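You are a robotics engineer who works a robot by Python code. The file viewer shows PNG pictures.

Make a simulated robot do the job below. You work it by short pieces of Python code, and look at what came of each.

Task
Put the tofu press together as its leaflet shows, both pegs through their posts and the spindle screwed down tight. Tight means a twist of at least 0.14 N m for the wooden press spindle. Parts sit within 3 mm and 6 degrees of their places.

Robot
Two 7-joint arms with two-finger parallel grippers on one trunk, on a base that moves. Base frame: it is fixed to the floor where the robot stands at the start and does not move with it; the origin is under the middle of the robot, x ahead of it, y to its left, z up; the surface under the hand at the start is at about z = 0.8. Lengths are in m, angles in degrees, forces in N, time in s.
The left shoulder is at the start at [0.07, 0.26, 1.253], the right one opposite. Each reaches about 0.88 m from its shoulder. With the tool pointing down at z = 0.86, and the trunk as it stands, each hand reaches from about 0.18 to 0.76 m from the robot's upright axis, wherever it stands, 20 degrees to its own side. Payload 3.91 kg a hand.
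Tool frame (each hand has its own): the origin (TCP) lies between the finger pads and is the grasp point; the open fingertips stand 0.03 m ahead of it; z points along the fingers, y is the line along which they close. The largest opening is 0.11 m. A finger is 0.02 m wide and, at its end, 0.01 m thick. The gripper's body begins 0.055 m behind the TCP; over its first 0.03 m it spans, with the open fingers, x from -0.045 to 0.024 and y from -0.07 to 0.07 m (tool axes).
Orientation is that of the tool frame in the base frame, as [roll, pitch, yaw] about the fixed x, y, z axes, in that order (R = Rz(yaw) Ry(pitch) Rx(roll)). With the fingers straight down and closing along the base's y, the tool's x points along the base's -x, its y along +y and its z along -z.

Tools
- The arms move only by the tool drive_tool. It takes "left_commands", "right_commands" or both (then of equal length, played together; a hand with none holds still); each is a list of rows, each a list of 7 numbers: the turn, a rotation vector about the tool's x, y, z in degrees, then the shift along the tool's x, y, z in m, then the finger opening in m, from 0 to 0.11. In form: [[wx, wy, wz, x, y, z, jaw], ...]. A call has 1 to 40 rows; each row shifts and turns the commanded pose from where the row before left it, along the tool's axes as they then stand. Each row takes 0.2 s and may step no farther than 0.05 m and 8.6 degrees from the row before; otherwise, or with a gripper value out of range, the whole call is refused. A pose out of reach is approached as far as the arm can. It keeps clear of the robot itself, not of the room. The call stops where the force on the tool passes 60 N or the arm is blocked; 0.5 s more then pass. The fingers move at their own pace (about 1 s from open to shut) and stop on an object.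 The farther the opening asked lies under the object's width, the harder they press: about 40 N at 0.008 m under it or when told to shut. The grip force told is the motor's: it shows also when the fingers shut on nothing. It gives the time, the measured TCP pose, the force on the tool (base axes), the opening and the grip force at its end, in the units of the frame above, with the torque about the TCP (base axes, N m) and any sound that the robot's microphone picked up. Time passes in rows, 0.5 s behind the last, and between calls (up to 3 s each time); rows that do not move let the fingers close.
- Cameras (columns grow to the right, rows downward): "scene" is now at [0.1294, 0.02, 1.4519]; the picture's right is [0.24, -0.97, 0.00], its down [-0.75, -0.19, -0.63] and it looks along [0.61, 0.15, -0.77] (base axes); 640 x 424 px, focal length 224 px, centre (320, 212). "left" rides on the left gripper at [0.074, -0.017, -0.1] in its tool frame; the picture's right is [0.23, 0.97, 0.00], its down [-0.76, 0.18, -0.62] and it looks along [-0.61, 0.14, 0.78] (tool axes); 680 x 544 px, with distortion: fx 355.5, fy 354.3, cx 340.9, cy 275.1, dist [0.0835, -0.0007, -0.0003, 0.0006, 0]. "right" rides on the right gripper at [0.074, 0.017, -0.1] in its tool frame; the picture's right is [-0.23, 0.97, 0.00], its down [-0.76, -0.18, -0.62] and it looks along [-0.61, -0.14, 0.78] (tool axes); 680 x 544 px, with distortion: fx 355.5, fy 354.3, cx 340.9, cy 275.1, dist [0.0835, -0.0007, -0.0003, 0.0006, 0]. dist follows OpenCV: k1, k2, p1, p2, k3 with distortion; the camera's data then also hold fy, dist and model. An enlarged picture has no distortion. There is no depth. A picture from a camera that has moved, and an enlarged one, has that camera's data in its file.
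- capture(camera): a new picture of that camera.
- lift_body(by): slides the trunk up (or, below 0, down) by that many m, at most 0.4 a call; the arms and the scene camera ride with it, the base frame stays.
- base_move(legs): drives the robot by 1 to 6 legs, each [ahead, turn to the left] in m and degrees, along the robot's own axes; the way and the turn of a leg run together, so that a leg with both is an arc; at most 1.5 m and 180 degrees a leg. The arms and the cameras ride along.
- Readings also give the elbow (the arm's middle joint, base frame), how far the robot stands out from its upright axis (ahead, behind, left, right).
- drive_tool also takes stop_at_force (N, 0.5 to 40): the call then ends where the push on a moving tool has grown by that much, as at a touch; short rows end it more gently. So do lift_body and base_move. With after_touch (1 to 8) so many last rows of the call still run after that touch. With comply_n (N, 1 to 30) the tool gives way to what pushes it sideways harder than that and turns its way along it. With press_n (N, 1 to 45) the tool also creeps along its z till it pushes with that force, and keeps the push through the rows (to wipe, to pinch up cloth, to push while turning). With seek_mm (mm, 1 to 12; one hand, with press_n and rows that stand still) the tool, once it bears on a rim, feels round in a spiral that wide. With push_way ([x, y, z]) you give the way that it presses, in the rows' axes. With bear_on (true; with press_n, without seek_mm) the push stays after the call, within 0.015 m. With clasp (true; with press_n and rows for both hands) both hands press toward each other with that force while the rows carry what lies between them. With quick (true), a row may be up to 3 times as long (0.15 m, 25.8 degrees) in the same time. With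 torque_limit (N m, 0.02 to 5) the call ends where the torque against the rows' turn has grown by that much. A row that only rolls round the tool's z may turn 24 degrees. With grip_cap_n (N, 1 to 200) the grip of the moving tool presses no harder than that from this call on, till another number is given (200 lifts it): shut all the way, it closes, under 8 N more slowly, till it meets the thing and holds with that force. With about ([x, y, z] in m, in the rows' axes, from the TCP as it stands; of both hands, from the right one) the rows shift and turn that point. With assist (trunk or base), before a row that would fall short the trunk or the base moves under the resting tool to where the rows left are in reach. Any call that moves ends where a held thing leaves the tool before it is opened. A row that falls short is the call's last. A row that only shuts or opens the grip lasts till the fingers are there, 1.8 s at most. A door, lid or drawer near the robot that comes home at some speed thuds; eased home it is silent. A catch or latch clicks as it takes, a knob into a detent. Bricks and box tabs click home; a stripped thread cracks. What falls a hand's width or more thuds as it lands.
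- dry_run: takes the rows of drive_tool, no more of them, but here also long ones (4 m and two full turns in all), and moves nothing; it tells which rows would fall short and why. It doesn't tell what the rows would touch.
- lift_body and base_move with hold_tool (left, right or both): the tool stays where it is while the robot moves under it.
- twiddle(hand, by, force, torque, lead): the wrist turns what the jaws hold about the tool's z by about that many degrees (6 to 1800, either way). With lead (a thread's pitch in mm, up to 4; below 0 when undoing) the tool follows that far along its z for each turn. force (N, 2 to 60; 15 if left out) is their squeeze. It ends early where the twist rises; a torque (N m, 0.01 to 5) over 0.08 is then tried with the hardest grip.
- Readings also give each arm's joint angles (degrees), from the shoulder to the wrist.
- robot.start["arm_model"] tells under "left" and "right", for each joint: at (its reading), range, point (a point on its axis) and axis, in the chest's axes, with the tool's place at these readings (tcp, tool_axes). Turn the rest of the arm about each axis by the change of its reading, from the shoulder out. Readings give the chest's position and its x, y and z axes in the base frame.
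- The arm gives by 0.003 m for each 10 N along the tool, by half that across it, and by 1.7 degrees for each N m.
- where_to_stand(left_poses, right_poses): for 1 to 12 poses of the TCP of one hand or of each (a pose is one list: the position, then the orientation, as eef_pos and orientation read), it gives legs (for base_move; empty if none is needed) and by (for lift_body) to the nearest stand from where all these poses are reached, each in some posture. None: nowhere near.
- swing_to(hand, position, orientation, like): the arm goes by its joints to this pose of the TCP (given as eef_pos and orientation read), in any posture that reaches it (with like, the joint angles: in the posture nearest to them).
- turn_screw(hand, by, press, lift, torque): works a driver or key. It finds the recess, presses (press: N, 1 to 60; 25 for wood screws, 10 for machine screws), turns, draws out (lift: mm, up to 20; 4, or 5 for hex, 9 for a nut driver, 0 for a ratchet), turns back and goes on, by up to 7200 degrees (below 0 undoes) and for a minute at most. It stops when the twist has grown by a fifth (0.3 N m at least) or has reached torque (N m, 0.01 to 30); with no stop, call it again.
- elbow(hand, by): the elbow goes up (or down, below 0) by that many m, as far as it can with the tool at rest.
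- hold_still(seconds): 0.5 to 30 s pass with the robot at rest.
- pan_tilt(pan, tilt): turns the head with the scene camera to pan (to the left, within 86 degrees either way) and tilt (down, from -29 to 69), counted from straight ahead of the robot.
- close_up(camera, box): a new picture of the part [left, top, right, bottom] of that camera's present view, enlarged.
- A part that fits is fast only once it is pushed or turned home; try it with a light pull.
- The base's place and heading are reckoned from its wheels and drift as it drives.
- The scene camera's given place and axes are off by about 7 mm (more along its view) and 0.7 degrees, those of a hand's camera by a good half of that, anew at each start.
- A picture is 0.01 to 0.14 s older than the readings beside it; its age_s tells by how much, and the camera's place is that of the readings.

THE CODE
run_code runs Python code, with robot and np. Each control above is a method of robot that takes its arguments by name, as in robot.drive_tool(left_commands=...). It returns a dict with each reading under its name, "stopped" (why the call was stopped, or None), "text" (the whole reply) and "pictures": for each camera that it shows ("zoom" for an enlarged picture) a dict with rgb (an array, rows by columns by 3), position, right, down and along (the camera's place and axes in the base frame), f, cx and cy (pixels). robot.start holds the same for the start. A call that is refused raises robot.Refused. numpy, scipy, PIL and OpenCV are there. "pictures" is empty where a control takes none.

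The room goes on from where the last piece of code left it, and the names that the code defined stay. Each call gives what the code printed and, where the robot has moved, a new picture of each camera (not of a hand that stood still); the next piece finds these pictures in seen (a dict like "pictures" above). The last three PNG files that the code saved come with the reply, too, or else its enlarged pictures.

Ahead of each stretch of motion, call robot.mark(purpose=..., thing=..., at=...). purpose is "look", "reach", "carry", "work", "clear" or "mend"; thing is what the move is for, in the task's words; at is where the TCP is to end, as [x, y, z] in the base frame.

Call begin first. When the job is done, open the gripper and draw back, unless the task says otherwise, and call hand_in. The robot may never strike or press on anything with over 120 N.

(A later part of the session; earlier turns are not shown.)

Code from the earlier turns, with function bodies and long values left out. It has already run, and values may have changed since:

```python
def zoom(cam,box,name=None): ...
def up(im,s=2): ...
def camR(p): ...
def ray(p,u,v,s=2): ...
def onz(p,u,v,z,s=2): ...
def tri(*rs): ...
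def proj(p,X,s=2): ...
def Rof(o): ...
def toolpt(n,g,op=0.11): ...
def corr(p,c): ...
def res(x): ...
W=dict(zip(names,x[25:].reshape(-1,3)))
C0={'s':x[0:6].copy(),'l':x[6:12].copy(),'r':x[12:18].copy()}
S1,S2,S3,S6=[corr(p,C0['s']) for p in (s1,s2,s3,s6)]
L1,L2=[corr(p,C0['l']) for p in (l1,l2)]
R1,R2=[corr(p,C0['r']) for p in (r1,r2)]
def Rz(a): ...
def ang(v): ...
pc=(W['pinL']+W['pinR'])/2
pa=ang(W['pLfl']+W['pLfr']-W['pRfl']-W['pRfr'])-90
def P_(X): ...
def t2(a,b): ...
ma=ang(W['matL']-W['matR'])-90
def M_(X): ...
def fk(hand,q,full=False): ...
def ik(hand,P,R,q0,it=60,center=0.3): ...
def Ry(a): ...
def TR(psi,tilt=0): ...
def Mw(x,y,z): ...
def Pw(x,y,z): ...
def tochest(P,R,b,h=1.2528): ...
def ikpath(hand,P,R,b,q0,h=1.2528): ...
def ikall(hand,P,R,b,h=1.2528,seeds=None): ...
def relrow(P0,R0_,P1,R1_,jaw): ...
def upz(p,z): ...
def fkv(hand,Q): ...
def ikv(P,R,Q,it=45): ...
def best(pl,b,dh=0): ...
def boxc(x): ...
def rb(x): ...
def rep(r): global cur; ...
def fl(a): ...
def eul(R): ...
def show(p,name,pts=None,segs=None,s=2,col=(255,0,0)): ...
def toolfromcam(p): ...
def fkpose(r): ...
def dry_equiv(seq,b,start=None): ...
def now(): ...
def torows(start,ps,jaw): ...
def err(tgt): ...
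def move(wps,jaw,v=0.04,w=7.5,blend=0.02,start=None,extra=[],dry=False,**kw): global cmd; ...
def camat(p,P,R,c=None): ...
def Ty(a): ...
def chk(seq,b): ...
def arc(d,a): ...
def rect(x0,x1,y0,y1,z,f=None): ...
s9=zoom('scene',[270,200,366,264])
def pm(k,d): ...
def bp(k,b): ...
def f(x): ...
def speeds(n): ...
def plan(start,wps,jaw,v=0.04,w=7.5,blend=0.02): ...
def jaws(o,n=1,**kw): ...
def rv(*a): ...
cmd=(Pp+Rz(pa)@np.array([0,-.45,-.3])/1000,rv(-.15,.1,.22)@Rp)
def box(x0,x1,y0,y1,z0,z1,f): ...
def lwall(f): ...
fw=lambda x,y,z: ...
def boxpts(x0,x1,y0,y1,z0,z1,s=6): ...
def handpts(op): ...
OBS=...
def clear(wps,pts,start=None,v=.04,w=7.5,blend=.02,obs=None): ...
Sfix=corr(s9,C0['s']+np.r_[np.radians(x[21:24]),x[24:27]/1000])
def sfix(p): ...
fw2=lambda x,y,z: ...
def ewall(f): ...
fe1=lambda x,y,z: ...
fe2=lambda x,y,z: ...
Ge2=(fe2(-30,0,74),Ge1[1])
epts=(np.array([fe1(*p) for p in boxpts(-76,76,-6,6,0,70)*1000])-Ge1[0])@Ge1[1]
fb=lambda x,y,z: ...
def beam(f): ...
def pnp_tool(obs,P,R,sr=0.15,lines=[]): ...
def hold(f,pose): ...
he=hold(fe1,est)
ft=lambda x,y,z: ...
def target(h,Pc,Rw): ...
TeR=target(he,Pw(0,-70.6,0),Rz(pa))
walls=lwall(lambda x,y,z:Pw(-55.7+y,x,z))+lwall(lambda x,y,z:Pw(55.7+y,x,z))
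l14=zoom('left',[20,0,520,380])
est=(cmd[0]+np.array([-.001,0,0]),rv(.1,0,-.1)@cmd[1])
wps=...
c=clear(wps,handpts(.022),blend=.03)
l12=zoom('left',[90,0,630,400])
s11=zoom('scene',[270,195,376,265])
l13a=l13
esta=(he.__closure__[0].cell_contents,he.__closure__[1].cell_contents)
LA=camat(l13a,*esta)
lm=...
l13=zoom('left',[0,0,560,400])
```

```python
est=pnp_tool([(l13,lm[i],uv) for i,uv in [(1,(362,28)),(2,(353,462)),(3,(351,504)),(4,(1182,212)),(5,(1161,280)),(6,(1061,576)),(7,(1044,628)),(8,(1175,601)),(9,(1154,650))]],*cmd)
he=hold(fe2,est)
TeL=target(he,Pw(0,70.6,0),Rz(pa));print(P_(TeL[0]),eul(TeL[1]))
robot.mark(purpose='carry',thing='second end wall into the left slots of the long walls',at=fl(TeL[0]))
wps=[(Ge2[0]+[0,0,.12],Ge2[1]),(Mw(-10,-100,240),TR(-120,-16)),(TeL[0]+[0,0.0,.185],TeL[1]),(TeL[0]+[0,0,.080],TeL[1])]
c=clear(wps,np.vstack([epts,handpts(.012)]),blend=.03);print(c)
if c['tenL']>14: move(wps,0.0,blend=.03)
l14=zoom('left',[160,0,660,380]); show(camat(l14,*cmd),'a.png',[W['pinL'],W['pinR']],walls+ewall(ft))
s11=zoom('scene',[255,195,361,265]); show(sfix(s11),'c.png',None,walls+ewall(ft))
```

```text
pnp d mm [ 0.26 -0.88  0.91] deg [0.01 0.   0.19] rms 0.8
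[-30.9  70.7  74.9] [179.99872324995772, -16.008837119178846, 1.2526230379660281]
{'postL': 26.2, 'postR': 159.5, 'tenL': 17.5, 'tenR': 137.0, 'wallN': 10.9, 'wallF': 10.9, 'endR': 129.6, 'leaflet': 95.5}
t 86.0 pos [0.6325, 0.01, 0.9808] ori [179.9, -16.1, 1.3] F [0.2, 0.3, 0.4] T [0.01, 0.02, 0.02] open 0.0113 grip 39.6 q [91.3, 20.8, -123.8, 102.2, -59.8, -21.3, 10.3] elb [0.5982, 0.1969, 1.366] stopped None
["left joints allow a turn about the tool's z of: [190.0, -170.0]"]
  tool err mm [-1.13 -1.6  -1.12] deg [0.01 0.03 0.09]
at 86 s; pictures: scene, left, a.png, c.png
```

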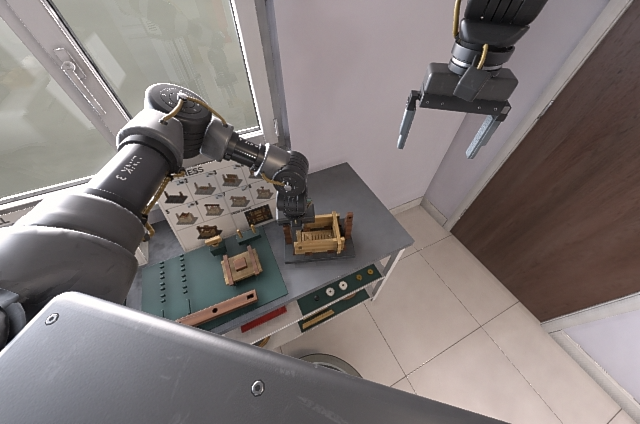

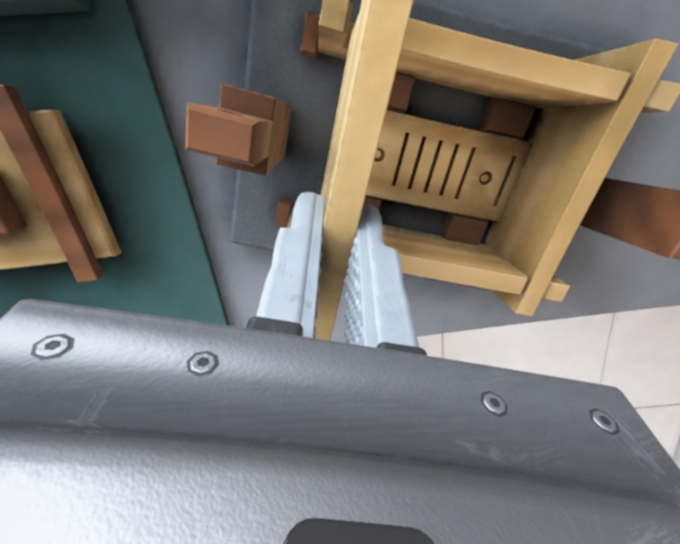

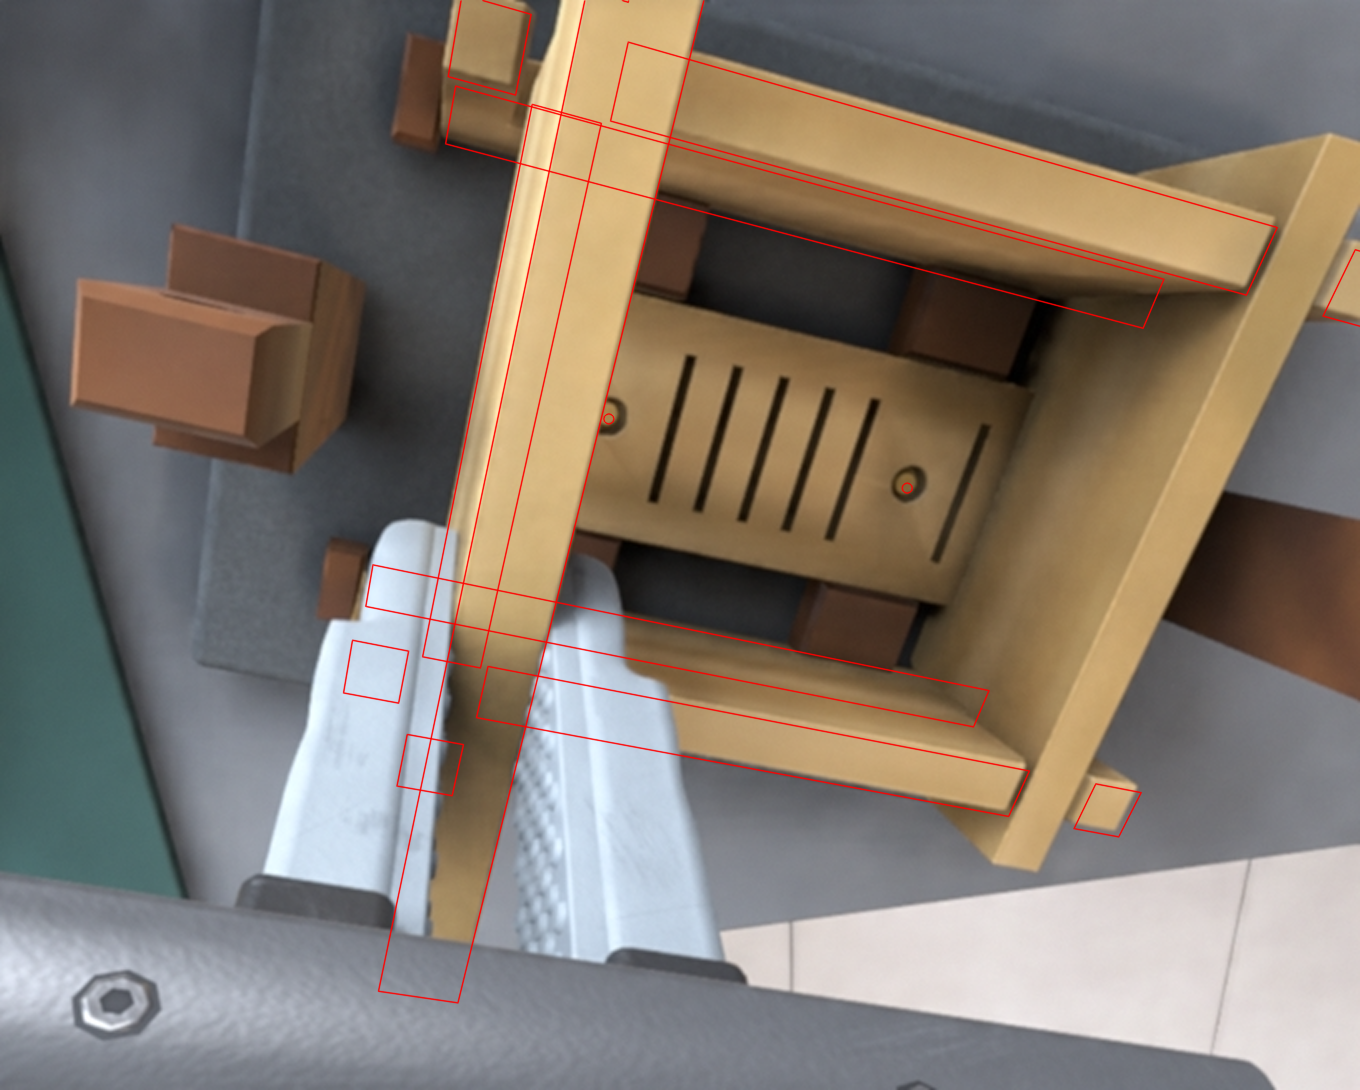

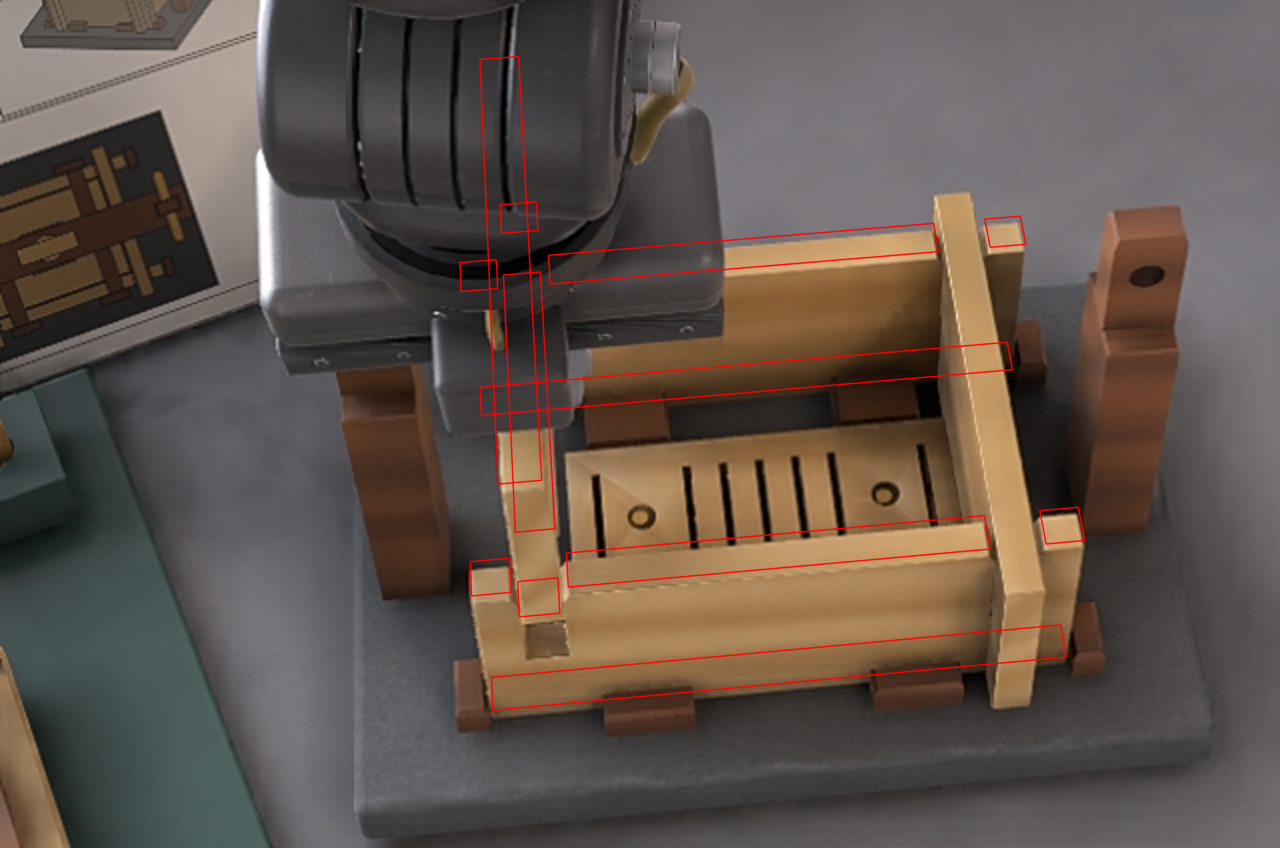

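```python
est=pnp_tool([(l14,Pw(0,-39.9,11),(907,482)),(l14,Pw(49.9,79,70),(513,84)),(l14,Pw(49.9,90.6,70),(446,67)),(l14,Pw(49.9,-62.3,70),(1243,288)),(l14,Pw(61.5,-62.3,70),(1274,218)),(l14,Pw(-49.9,-62.3,70),(1026,765)),(l14,Pw(-61.5,-62.3,70),(1006,812)),(l14,Pw(-61.5,-90.6,70),(1117,832)),(l14,Pw(15.5,103,0),(365,284))],*cmd)
Lq=camat(l14,*est)
for z in (103,):print([P_(onz(Lq,u,v,pc[2]+z/1000)) for u,v in [(173,225),(320,260),(292,474),(153,445)]])
for z in (145,):print([P_(onz(Lq,u,v,pc[2]+z/1000)) for u,v in [(80,297),(255,334),(245,436),(73,401)]])
est=(cmd[0]+(est[0]-cmd[0])*.8,cmd[1])
r=move([(TeL[0]+[0,0,.072],TeL[1]),(TeL[0]+[0,0,-.0015],TeL[1])],0.0,v=0.005,start=est,blend=0,stop_at_force=6)
def scene(box):
    p=zoom('scene',box);q=corr(p,C0['s']);A=corr(s9,C0['s']);q['position']=q['position']+(Sfix['position']-A['position']);q['right'],q['down'],q['along']=(camR(Sfix)@camR(A).T@camR(q)).T;return q
s11=scene([255,195,361,265]); show(s11,'c.png',None,walls+ewall(lambda x,y,z:Pw(x,y+70.6,z)));print(cur['chest position'])
```

```text
pnp d mm [-1.38 -0.95  0.44] deg [ 0.02 -0.03  0.07] rms 0.9
[array([ 15.4, 124.2, 103. ]), array([ 15.6, 102.8, 103. ]), array([-15.9, 102.6, 103. ]), array([-16. , 124.3, 103. ])]
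[array([  4.9, 123.4, 145. ]), array([  5.3, 104.2, 145. ]), array([ -6. , 103.9, 145. ]), array([ -6.3, 123.6, 145. ])]
t 90.4 pos [0.6351, 0.0087, 0.9] ori [-180.0, -16.1, 1.3] F [-0.8, -0.3, 0.0] T [-0.03, 0.04, -0.01] open 0.0113 grip 39.8 q [80.4, 20.0, -122.9, 91.6, -54.4, -26.0, 1.5] elb [0.5898, 0.1966, 1.2945] stopped None
["left joints allow a turn about the tool's z of: [180.0, -190.0]"]
  tool err mm [ 0.78 -3.24  0.09] deg [-0.1   0.01 -0.04]
[0.0673, -0.0112, 1.3754]
at 90 s; pictures: scene, left, c.png
```

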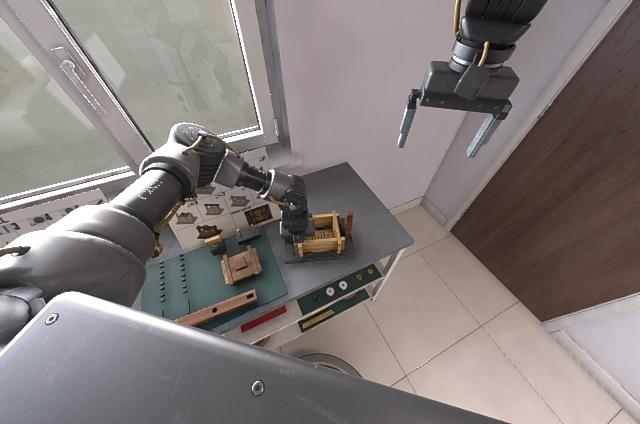

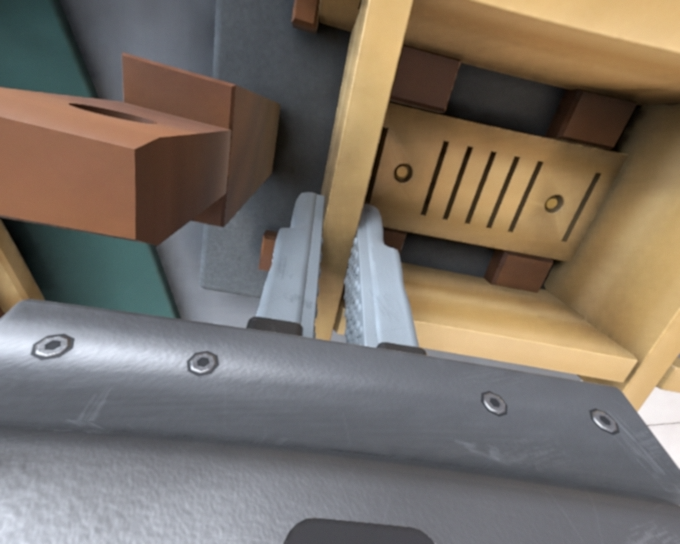

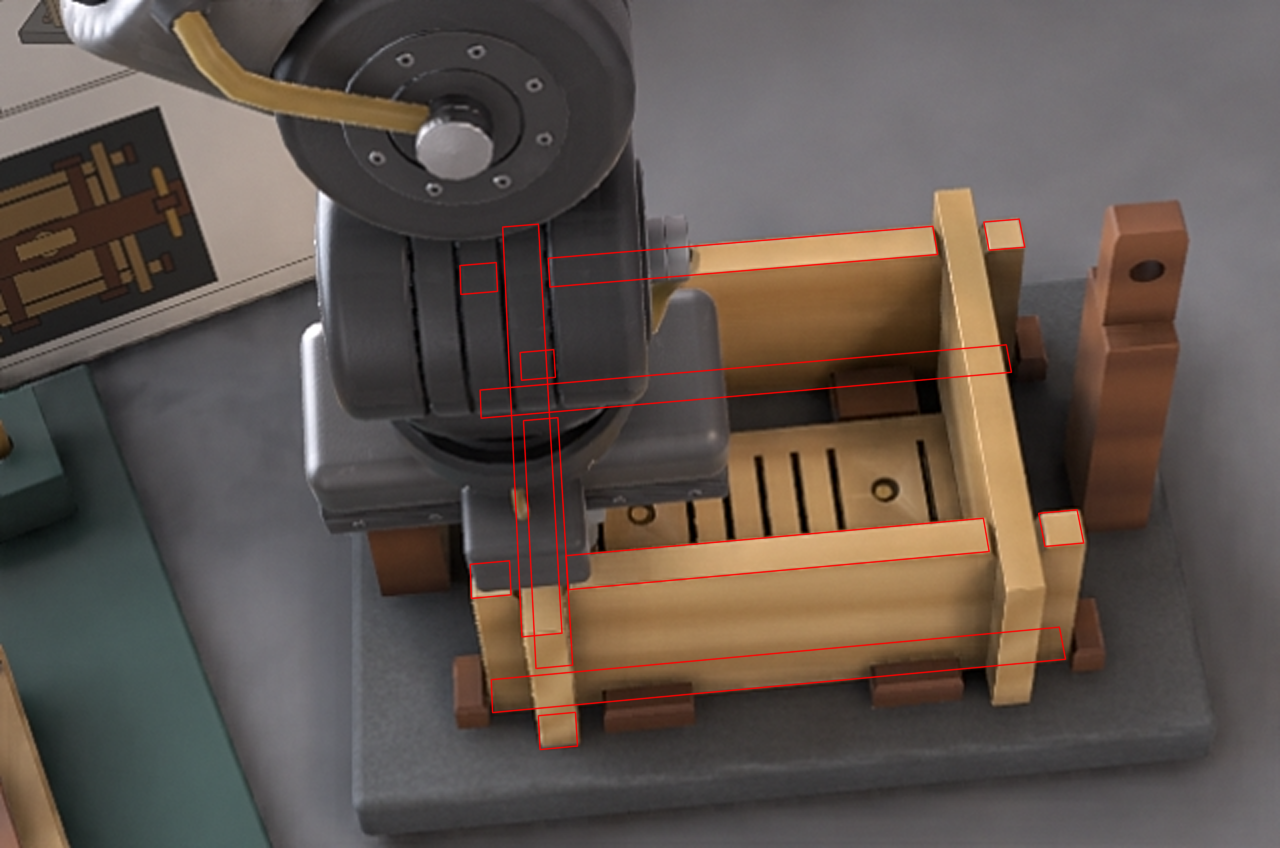

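```python
OBS.update(endL=(-76,76,64.6,76.6,0,70))
fl_=lambda x,y,z: Mw(x-3.7,y-105.5,z+23)
def lidm(f): return rect(-47.5,47.5,-63.3,63.3,0,f)+rect(-61.5,61.5,38.2,51.8,9.2,f)+rect(-61.5,61.5,-38.2,-51.8,9.2,f)+rect(-19.3,19.3,-19.7,19.7,19,f)
Gl=(fl_(0,0,34.5),TR(ma-90))
wps=[(cmd[0]+[0,0,.09],cmd[1]),(Pw(-65,140,200),TR(-135,-9)),(Gl[0]+[0,0,.11],TR(ma-95)),(Gl[0]+[0,0,.035],Gl[1])]
c=clear(wps,handpts(.022),blend=.03);print(c,clear(wps[1:],handpts(.056),blend=.03,start=wps[0]))
robot.mark(purpose='clear',thing='second end wall',at=fl(cmd[0]+[0,0,.09]))
jaws(0.021)
robot.mark(purpose='reach',thing='lid',at=fl(Gl[0]))
if c['tenL']>10: move(wps,lambda i,n:0.021 if i<7 else 0.056,blend=.03,v=.04)
l12=zoom('left',[70,0,630,400]); show(camat(l12,*cmd),'a.png',None,lidm(fl_)+beam(fb))
walls+=ewall(lambda x,y,z:Pw(x,y+70.6,z))+ewall(lambda x,y,z:Pw(x,y-70.6,z))
s11=scene([265,195,371,265]); show(s11,'c.png',None,walls)
```

```text
{'postL': 8.3, 'postR': 122.6, 'tenL': 11.6, 'tenR': 118.8, 'wallN': 9.9, 'wallF': 62.7, 'endR': 95.4, 'endL': 4.9, 'leaflet': 154.8} {'postL': 33.1, 'postR': 140.7, 'tenL': 7.4, 'tenR': 133.9, 'wallN': 64.7, 'wallF': 92.4, 'endR': 116.4, 'endL': 65.8, 'leaflet': 140.1}
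t 91.2 pos [0.6353, 0.0087, 0.8998] ori [-180.0, -16.1, 1.3] F [0.3, -0.6, -0.4] T [-0.02, -0.01, 0.01] open 0.0211 grip 0.0 q [80.4, 20.0, -122.9, 91.6, -54.3, -26.0, 1.5] elb [0.5898, 0.1966, 1.2945] stopped None
["left joints allow a turn about the tool's z of: [180.0, -190.0]"]
t 96.0 pos [0.5732, 0.2257, 0.9015] ori [-179.9, -0.1, 110.5] F [0.6, 0.1, 0.3] T [-0.05, 0.03, -0.01] open 0.0562 grip 0.1 q [76.1, 54.4, -117.3, 106.0, -54.3, -17.8, 87.4] elb [0.53, 0.4134, 1.304] stopped None
["left joints allow a turn about the tool's z of: [260.0, -90.0]"]
  tool err mm [ 2.47 -3.98 -0.29] deg [ 0.06  0.03 -0.03]
at 96 s; pictures: scene, left, a.png, c.png
```

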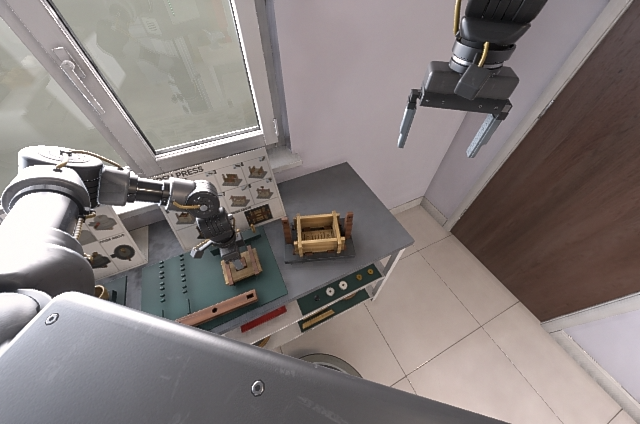

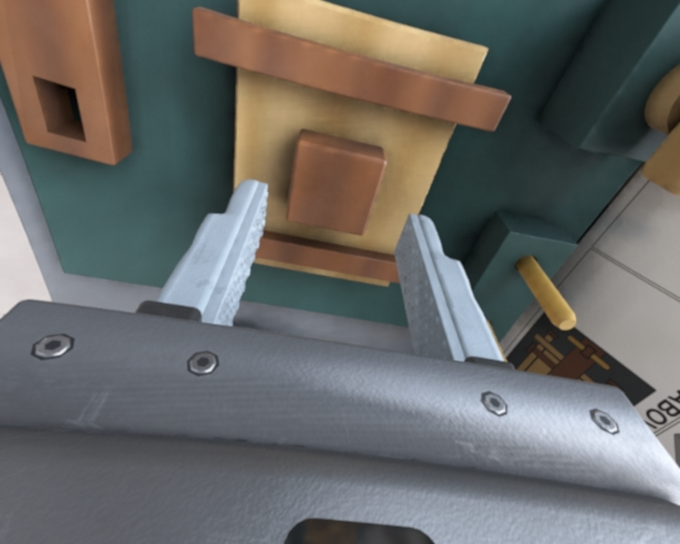

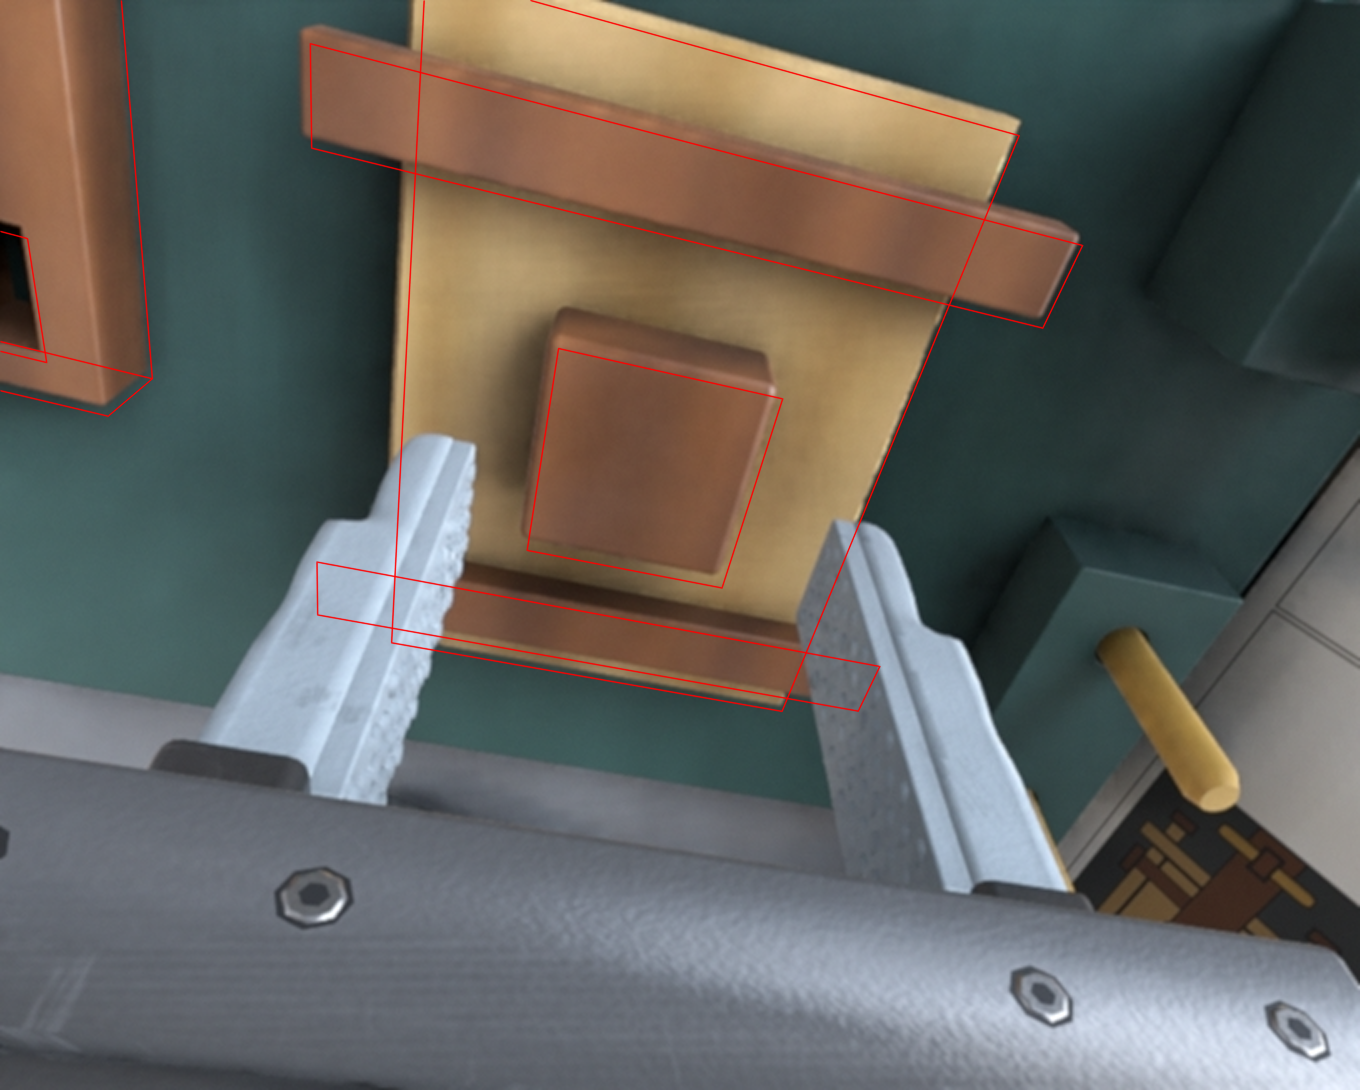

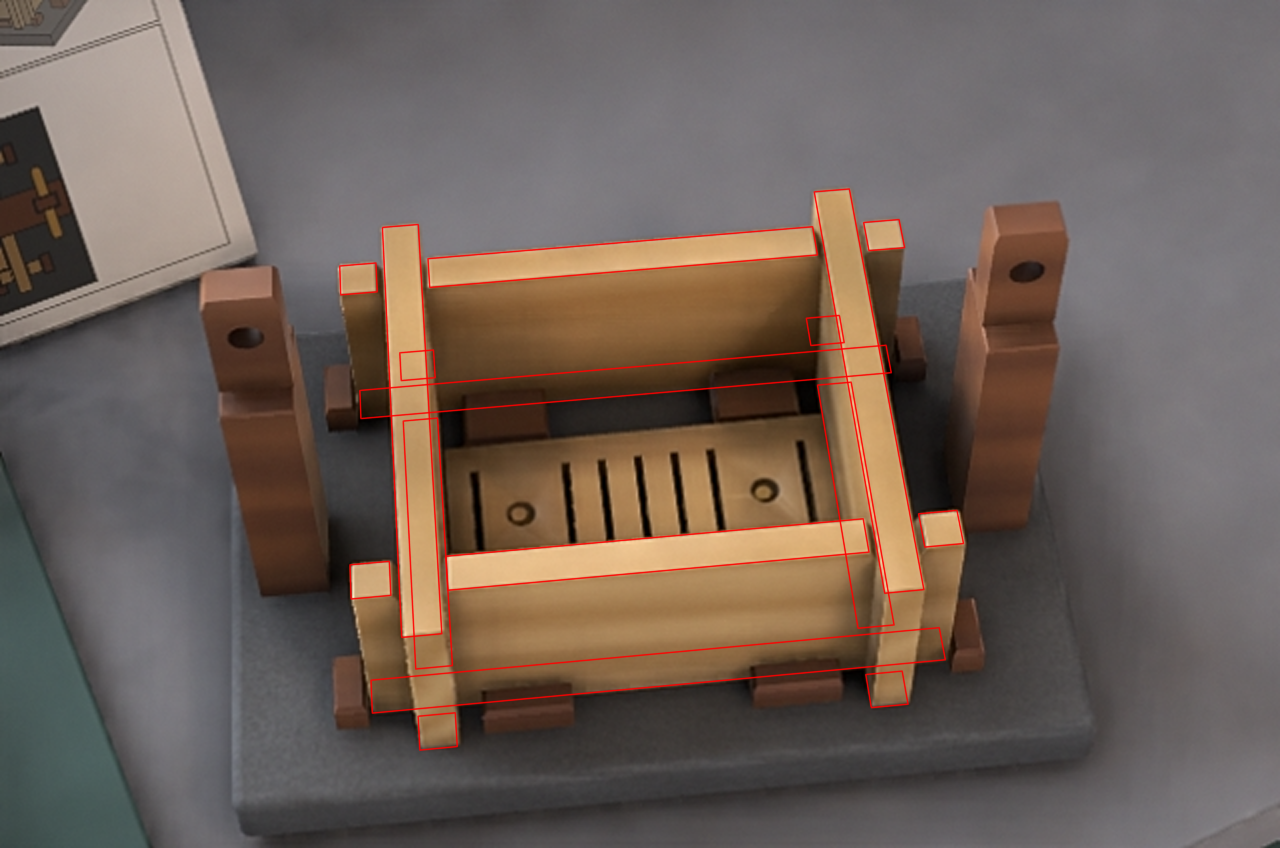

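```python
est=pnp_tool([(l12,fl_(-61.5,51.8,9.2),(301,31)),(l12,fl_(-61.5,38.2,9.2),(302,135)),(l12,fl_(61.5,51.8,9.2),(1080,233)),(l12,fl_(61.5,38.2,9.2),(1041,318)),(l12,fl_(19.3,-19.7,19),(716,574)),(l12,fl_(-19.3,-19.7,19),(521,536)),(l12,fl_(47.5,63.3,0),(1020,121))],*cmd)
print('peg top',M_(tri(ray(camat(l12,*est),1217,797),ray(S2,665,58),ray(R2,1076,832))[0]))
lsp=camat(zoom('left',[480,20,680,340]),*est)
est=(cmd[0]+(est[0]-cmd[0])*.8,cmd[1])
r=move([Gl],0.056,v=0.015,start=est)
jaws(0.028,2)
l13=zoom('left',[100,0,600,380]); show(camat(l13,*cmd),'a.png',None,lidm(fl_)+beam(fb))
```

```text
pnp d mm [ 1.78 -0.93  0.54] deg [-0.15  0.01 -0.03] rms 2.41
peg top [ 115.6 -133.7   71.8]
t 97.8 pos [0.571, 0.2288, 0.8647] ori [-179.9, -0.1, 110.5] F [0.8, -0.5, -1.0] T [0.01, 0.02, 0.01] open 0.0562 grip 0.1 q [72.2, 52.4, -119.1, 101.2, -48.9, -18.3, 84.4] elb [0.5313, 0.4055, 1.2831] stopped None
["left joints allow a turn about the tool's z of: [260.0, -90.0]"]
  tool err mm [ 0.61 -0.76 -0.53] deg [ 0.15 -0.06  0.05]
t 98.5 pos [0.571, 0.2297, 0.864] ori [-179.9, -0.1, 110.5] F [-0.5, -0.4, 0.1] T [0.0, -0.03, 0.02] open 0.0389 grip 40.3 q [72.2, 52.4, -119.1, 101.3, -48.9, -18.3, 84.5] elb [0.5307, 0.4038, 1.2869] stopped None
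["left joints allow a turn about the tool's z of: [260.0, -90.0]"]
at 99 s; pictures: scene, left, a.png
```

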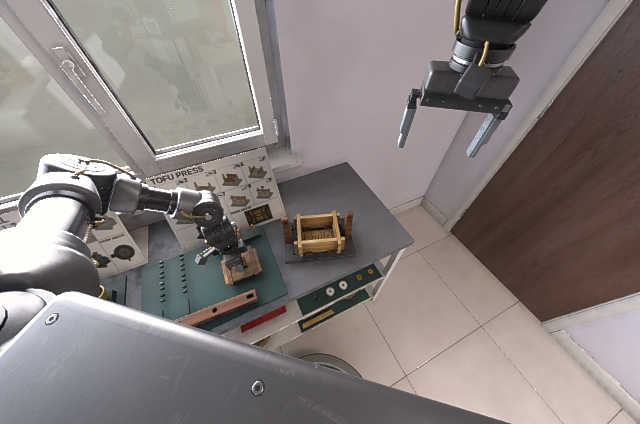

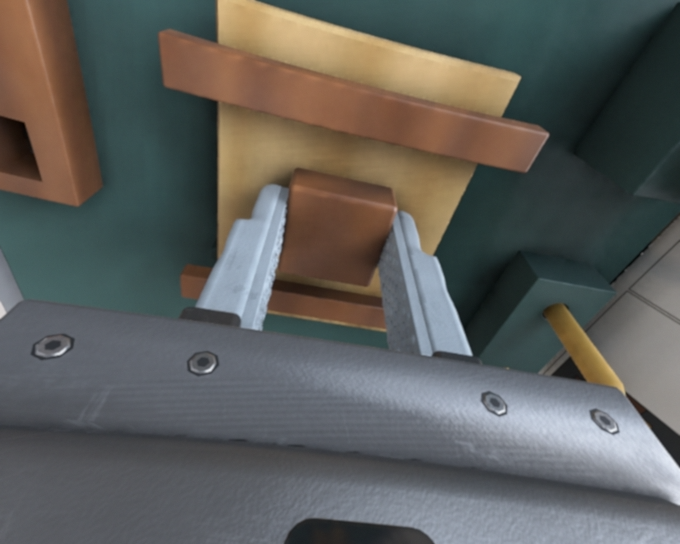

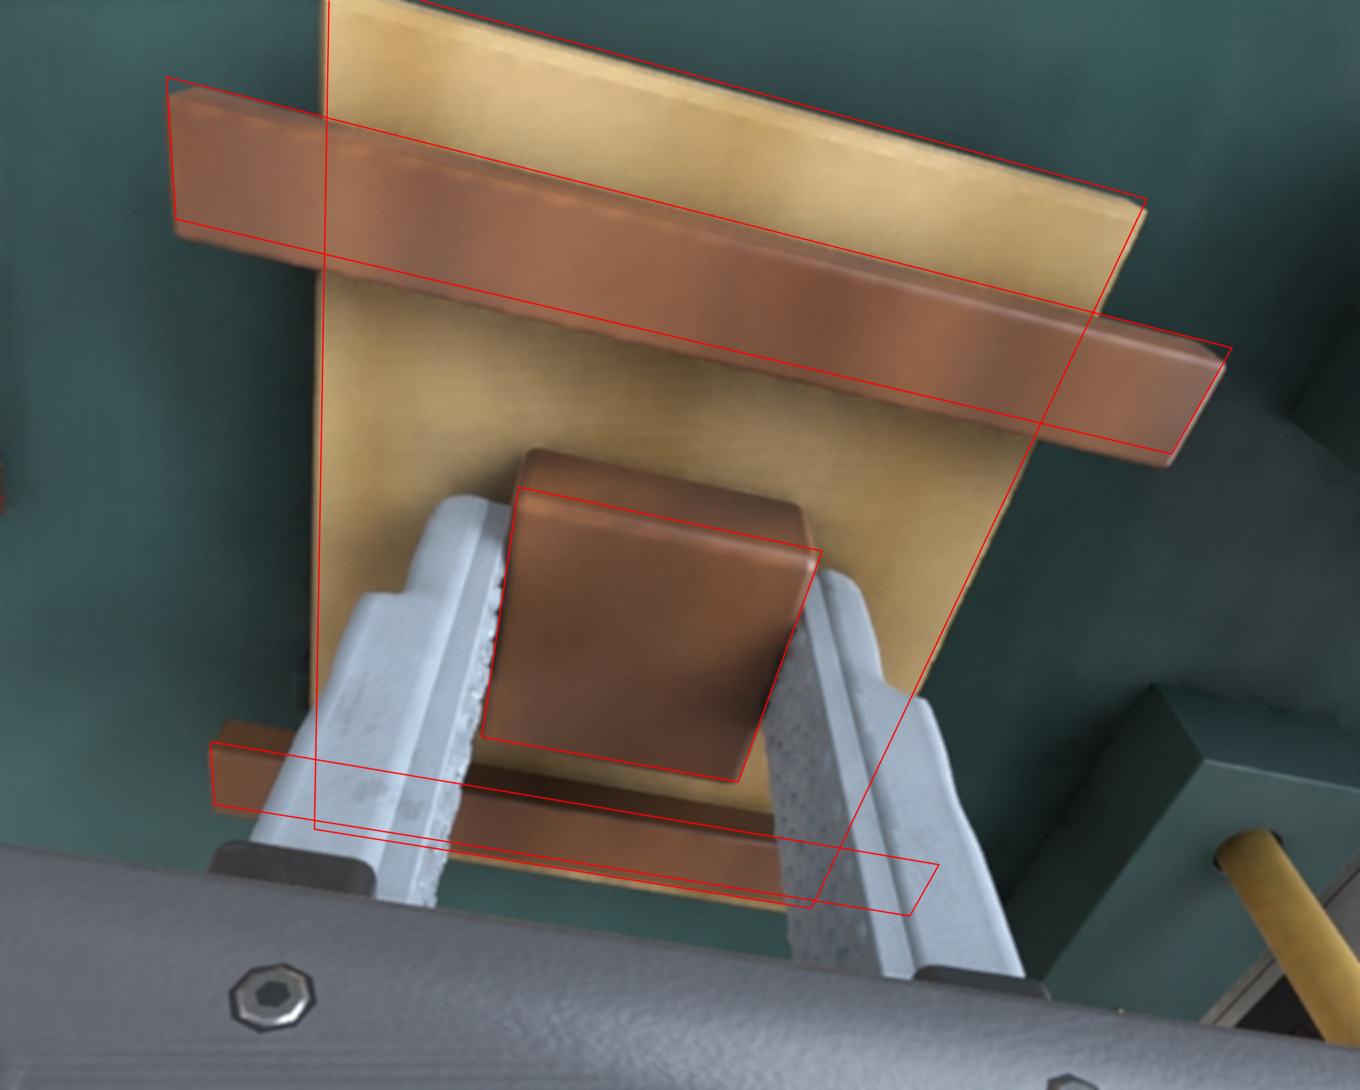

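```python
est=pnp_tool([(l13,fl_(-61.5,51.8,9.2),(166,96)),(l13,fl_(-61.5,38.2,9.2),(175,236)),(l13,fl_(61.5,51.8,9.2),(1227,366)),(l13,fl_(61.5,38.2,9.2),(1169,467)),(l13,fl_(-61.5,-38.2,9.2),(209,749)),(l13,fl_(-61.5,-51.8,9.2),(213,811))],*cmd,lines=[(l13,fl_(0,-51.8,9.2),fl_(30,-51.8,9.2),(783,897))])
hl=hold(fl_,est);ftl=lambda x,y,z: cmd[0]+cmd[1]@hl(x,y,z)
Tl=target(hl,Pw(0,0,70),Rz(pa));print(P_(Tl[0]),eul(Tl[1]))
lpts=np.array([hl(*p) for p in boxpts(-62,62,-64,64,-11,9)*1000])
wps=[(Gl[0]+[0,0,.07],Gl[1]),(Pw(-60,190,215),TR(ma-97)),(Tl[0]+[0,0,.11],Tl[1]),(Tl[0]+[0,0,.024],Tl[1])]
c=clear(wps,np.vstack([lpts,handpts(.04)]),blend=.03);print(c)
robot.mark(purpose='carry',thing='lid onto the box',at=fl(Tl[0]))
if c['tenL']>14: move(wps,0.028,blend=.03,start=(cmd[0]+(est[0]-cmd[0])*.5,cmd[1]))
l14=zoom('left',[60,0,640,400]); show(camat(l14,*cmd),'a.png',None,walls+lidm(ftl))
s11=scene([265,195,371,265]); show(s11,'c.png',None,walls+lidm(ftl))
```

```text
pnp d mm [-0.63  1.57 -0.33] deg [-0.19 -0.1   0.06] rms 2.03
[ -0.    1.7 104.2] [179.97013285503414, 0.21388941287259508, 91.12184595499414]
{'postL': 39.0, 'postR': 39.0, 'tenL': 20.8, 'tenR': 39.0, 'wallN': 13.0, 'wallF': 13.0, 'endR': 13.0, 'endL': 13.0, 'leaflet': 95.9}
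t 102.1 pos [0.6651, -0.0565, 0.9546] ori [179.5, 0.2, 91.1] F [-0.1, -0.3, -0.8] T [0.04, 0.0, -0.01] open 0.0389 grip 40.0 q [84.3, 12.1, -115.2, 70.8, -62.9, 2.7, 80.8] elb [0.5865, 0.1418, 1.3221] stopped None
["left joints allow a turn about the tool's z of: [270.0, -100.0]"]
  tool err mm [-1.07 -0.49  0.49] deg [-0.03 -0.4   0.  ]
at 102 s; pictures: scene, left, a.png, c.png
```

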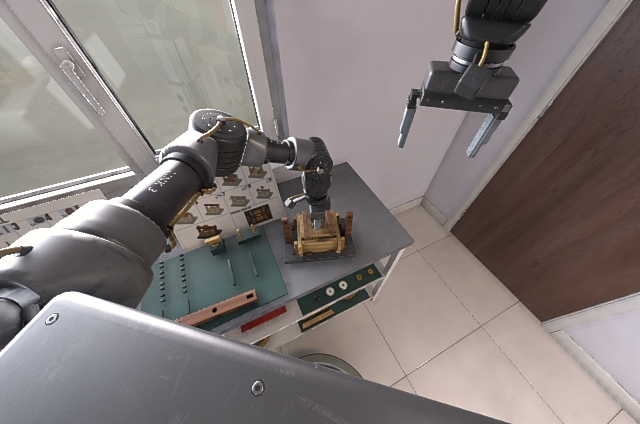

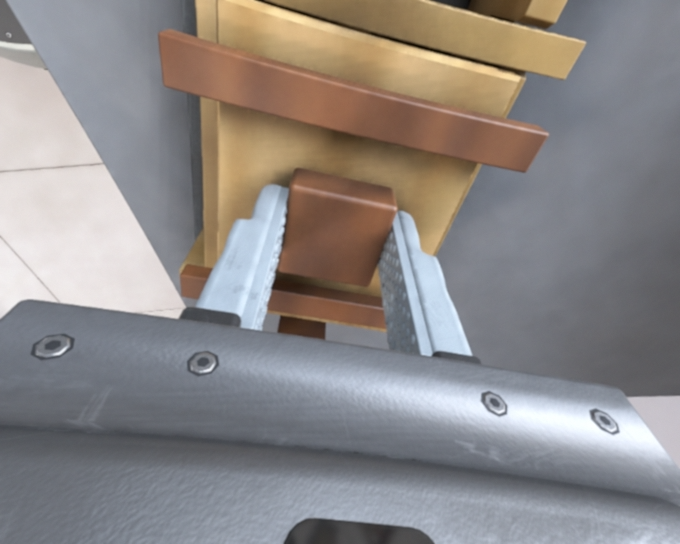

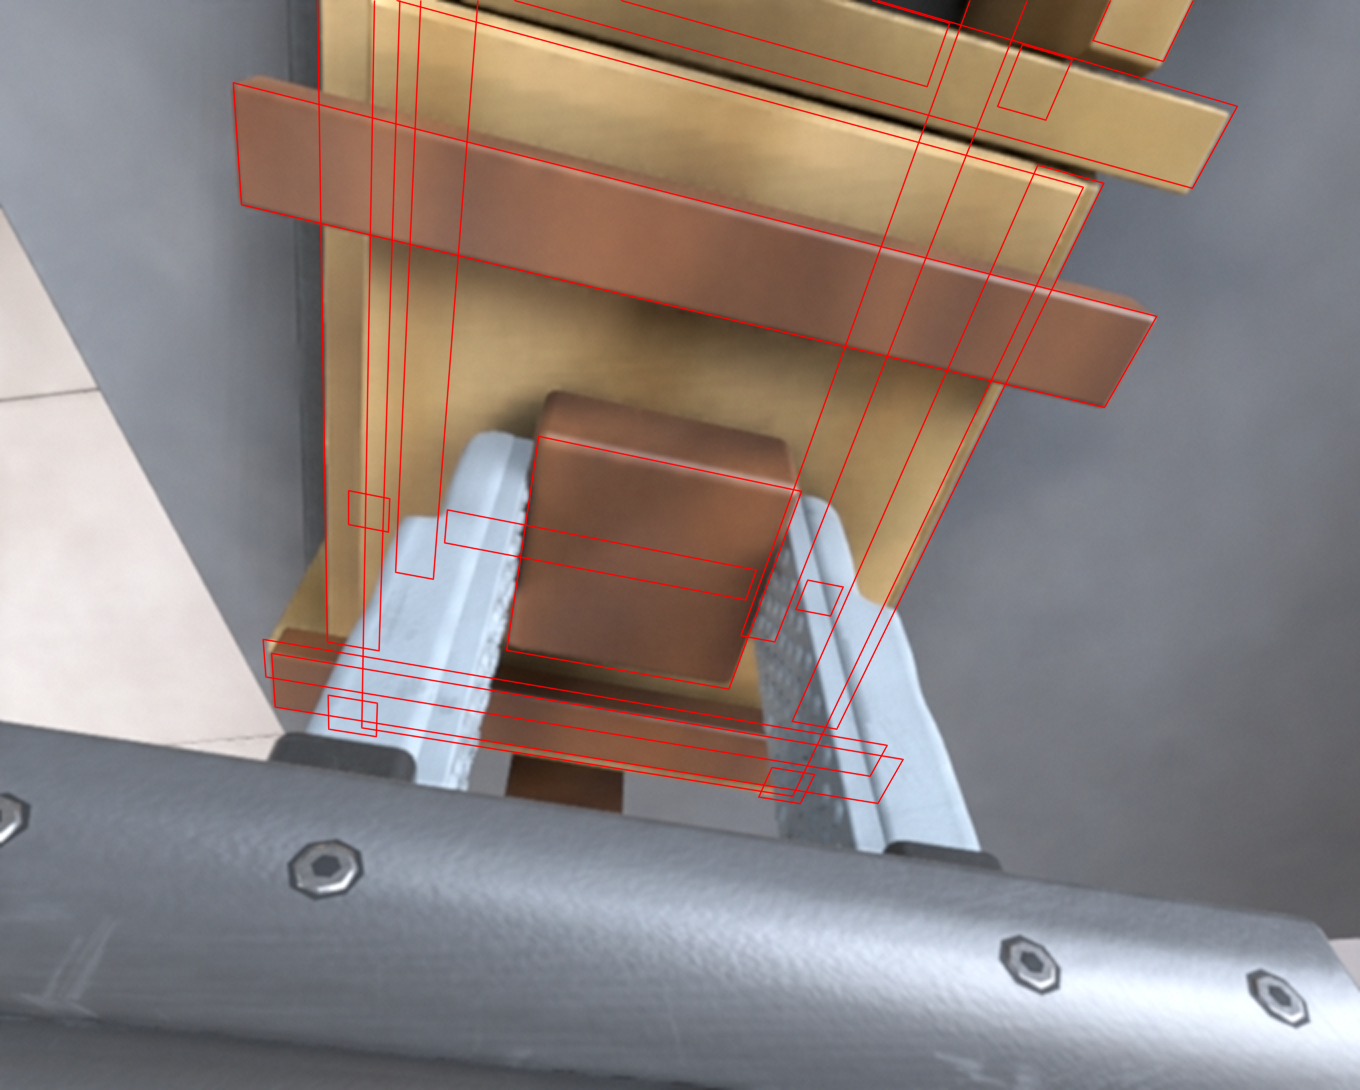

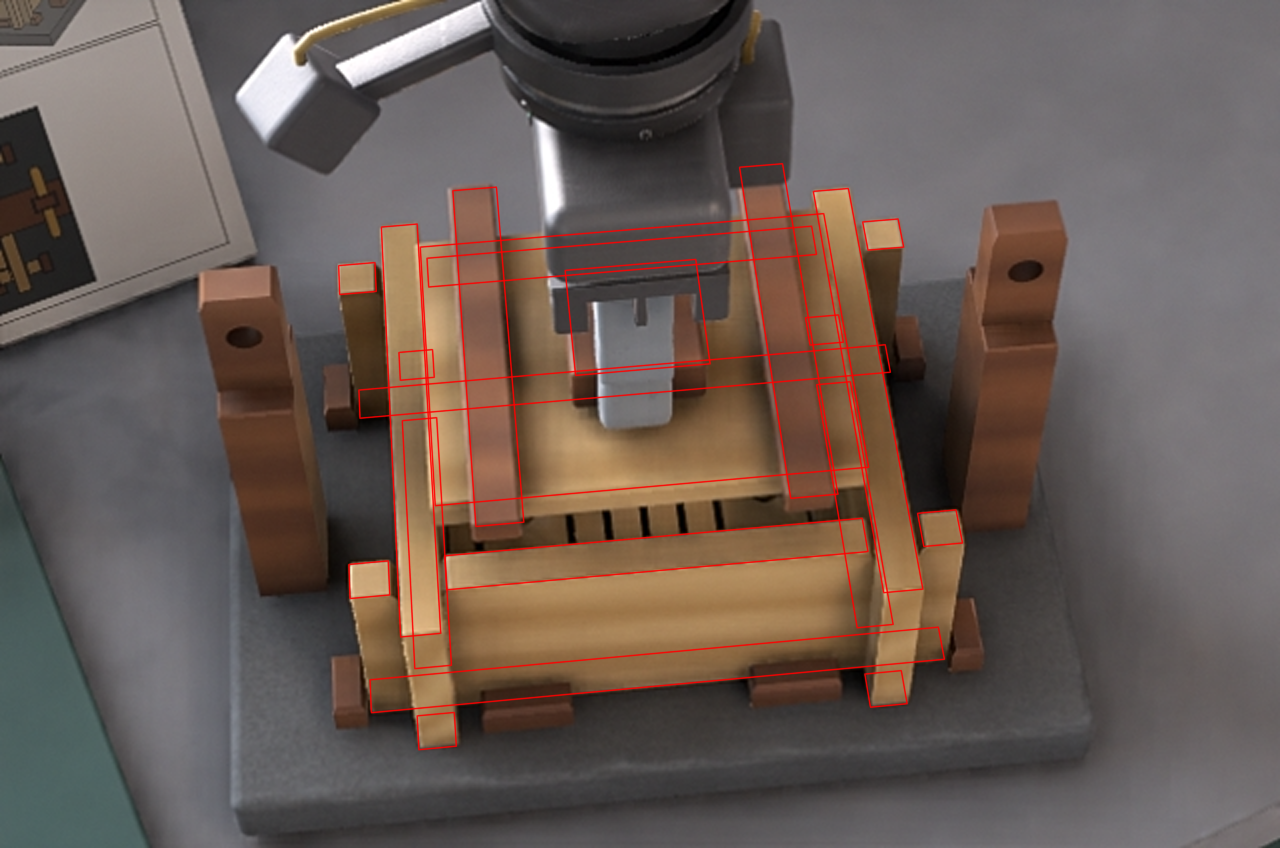

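```python
r=move([(Tl[0]+[0,0,.015],Tl[1]),(Tl[0]+[0,0,-.002],Tl[1])],0.028,v=0.0045,start=(cmd[0]+[0,.0008,0],rv(0,-.2,0)@cmd[1]),blend=0,stop_at_force=6)
s11=scene([265,195,371,265]); show(s11,'c.png',None,lidm(lambda x,y,z:Pw(x,y,z+70)))
```

```text
t 104.3 pos [0.6676, -0.0605, 0.9288] ori [-179.9, 0.1, 91.2] F [0.3, -0.7, -0.8] T [-0.01, 0.05, -0.03] open 0.0389 grip 40.1 q [81.4, 10.4, -116.1, 65.8, -61.2, 3.2, 78.3] elb [0.579, 0.1306, 1.3047] stopped None
["left joints allow a turn about the tool's z of: [270.0, -110.0]"]
  tool err mm [ 0.03 -4.1   0.77] deg [-0.04  0.01  0.01]
at 104 s; pictures: scene, left, c.png
```

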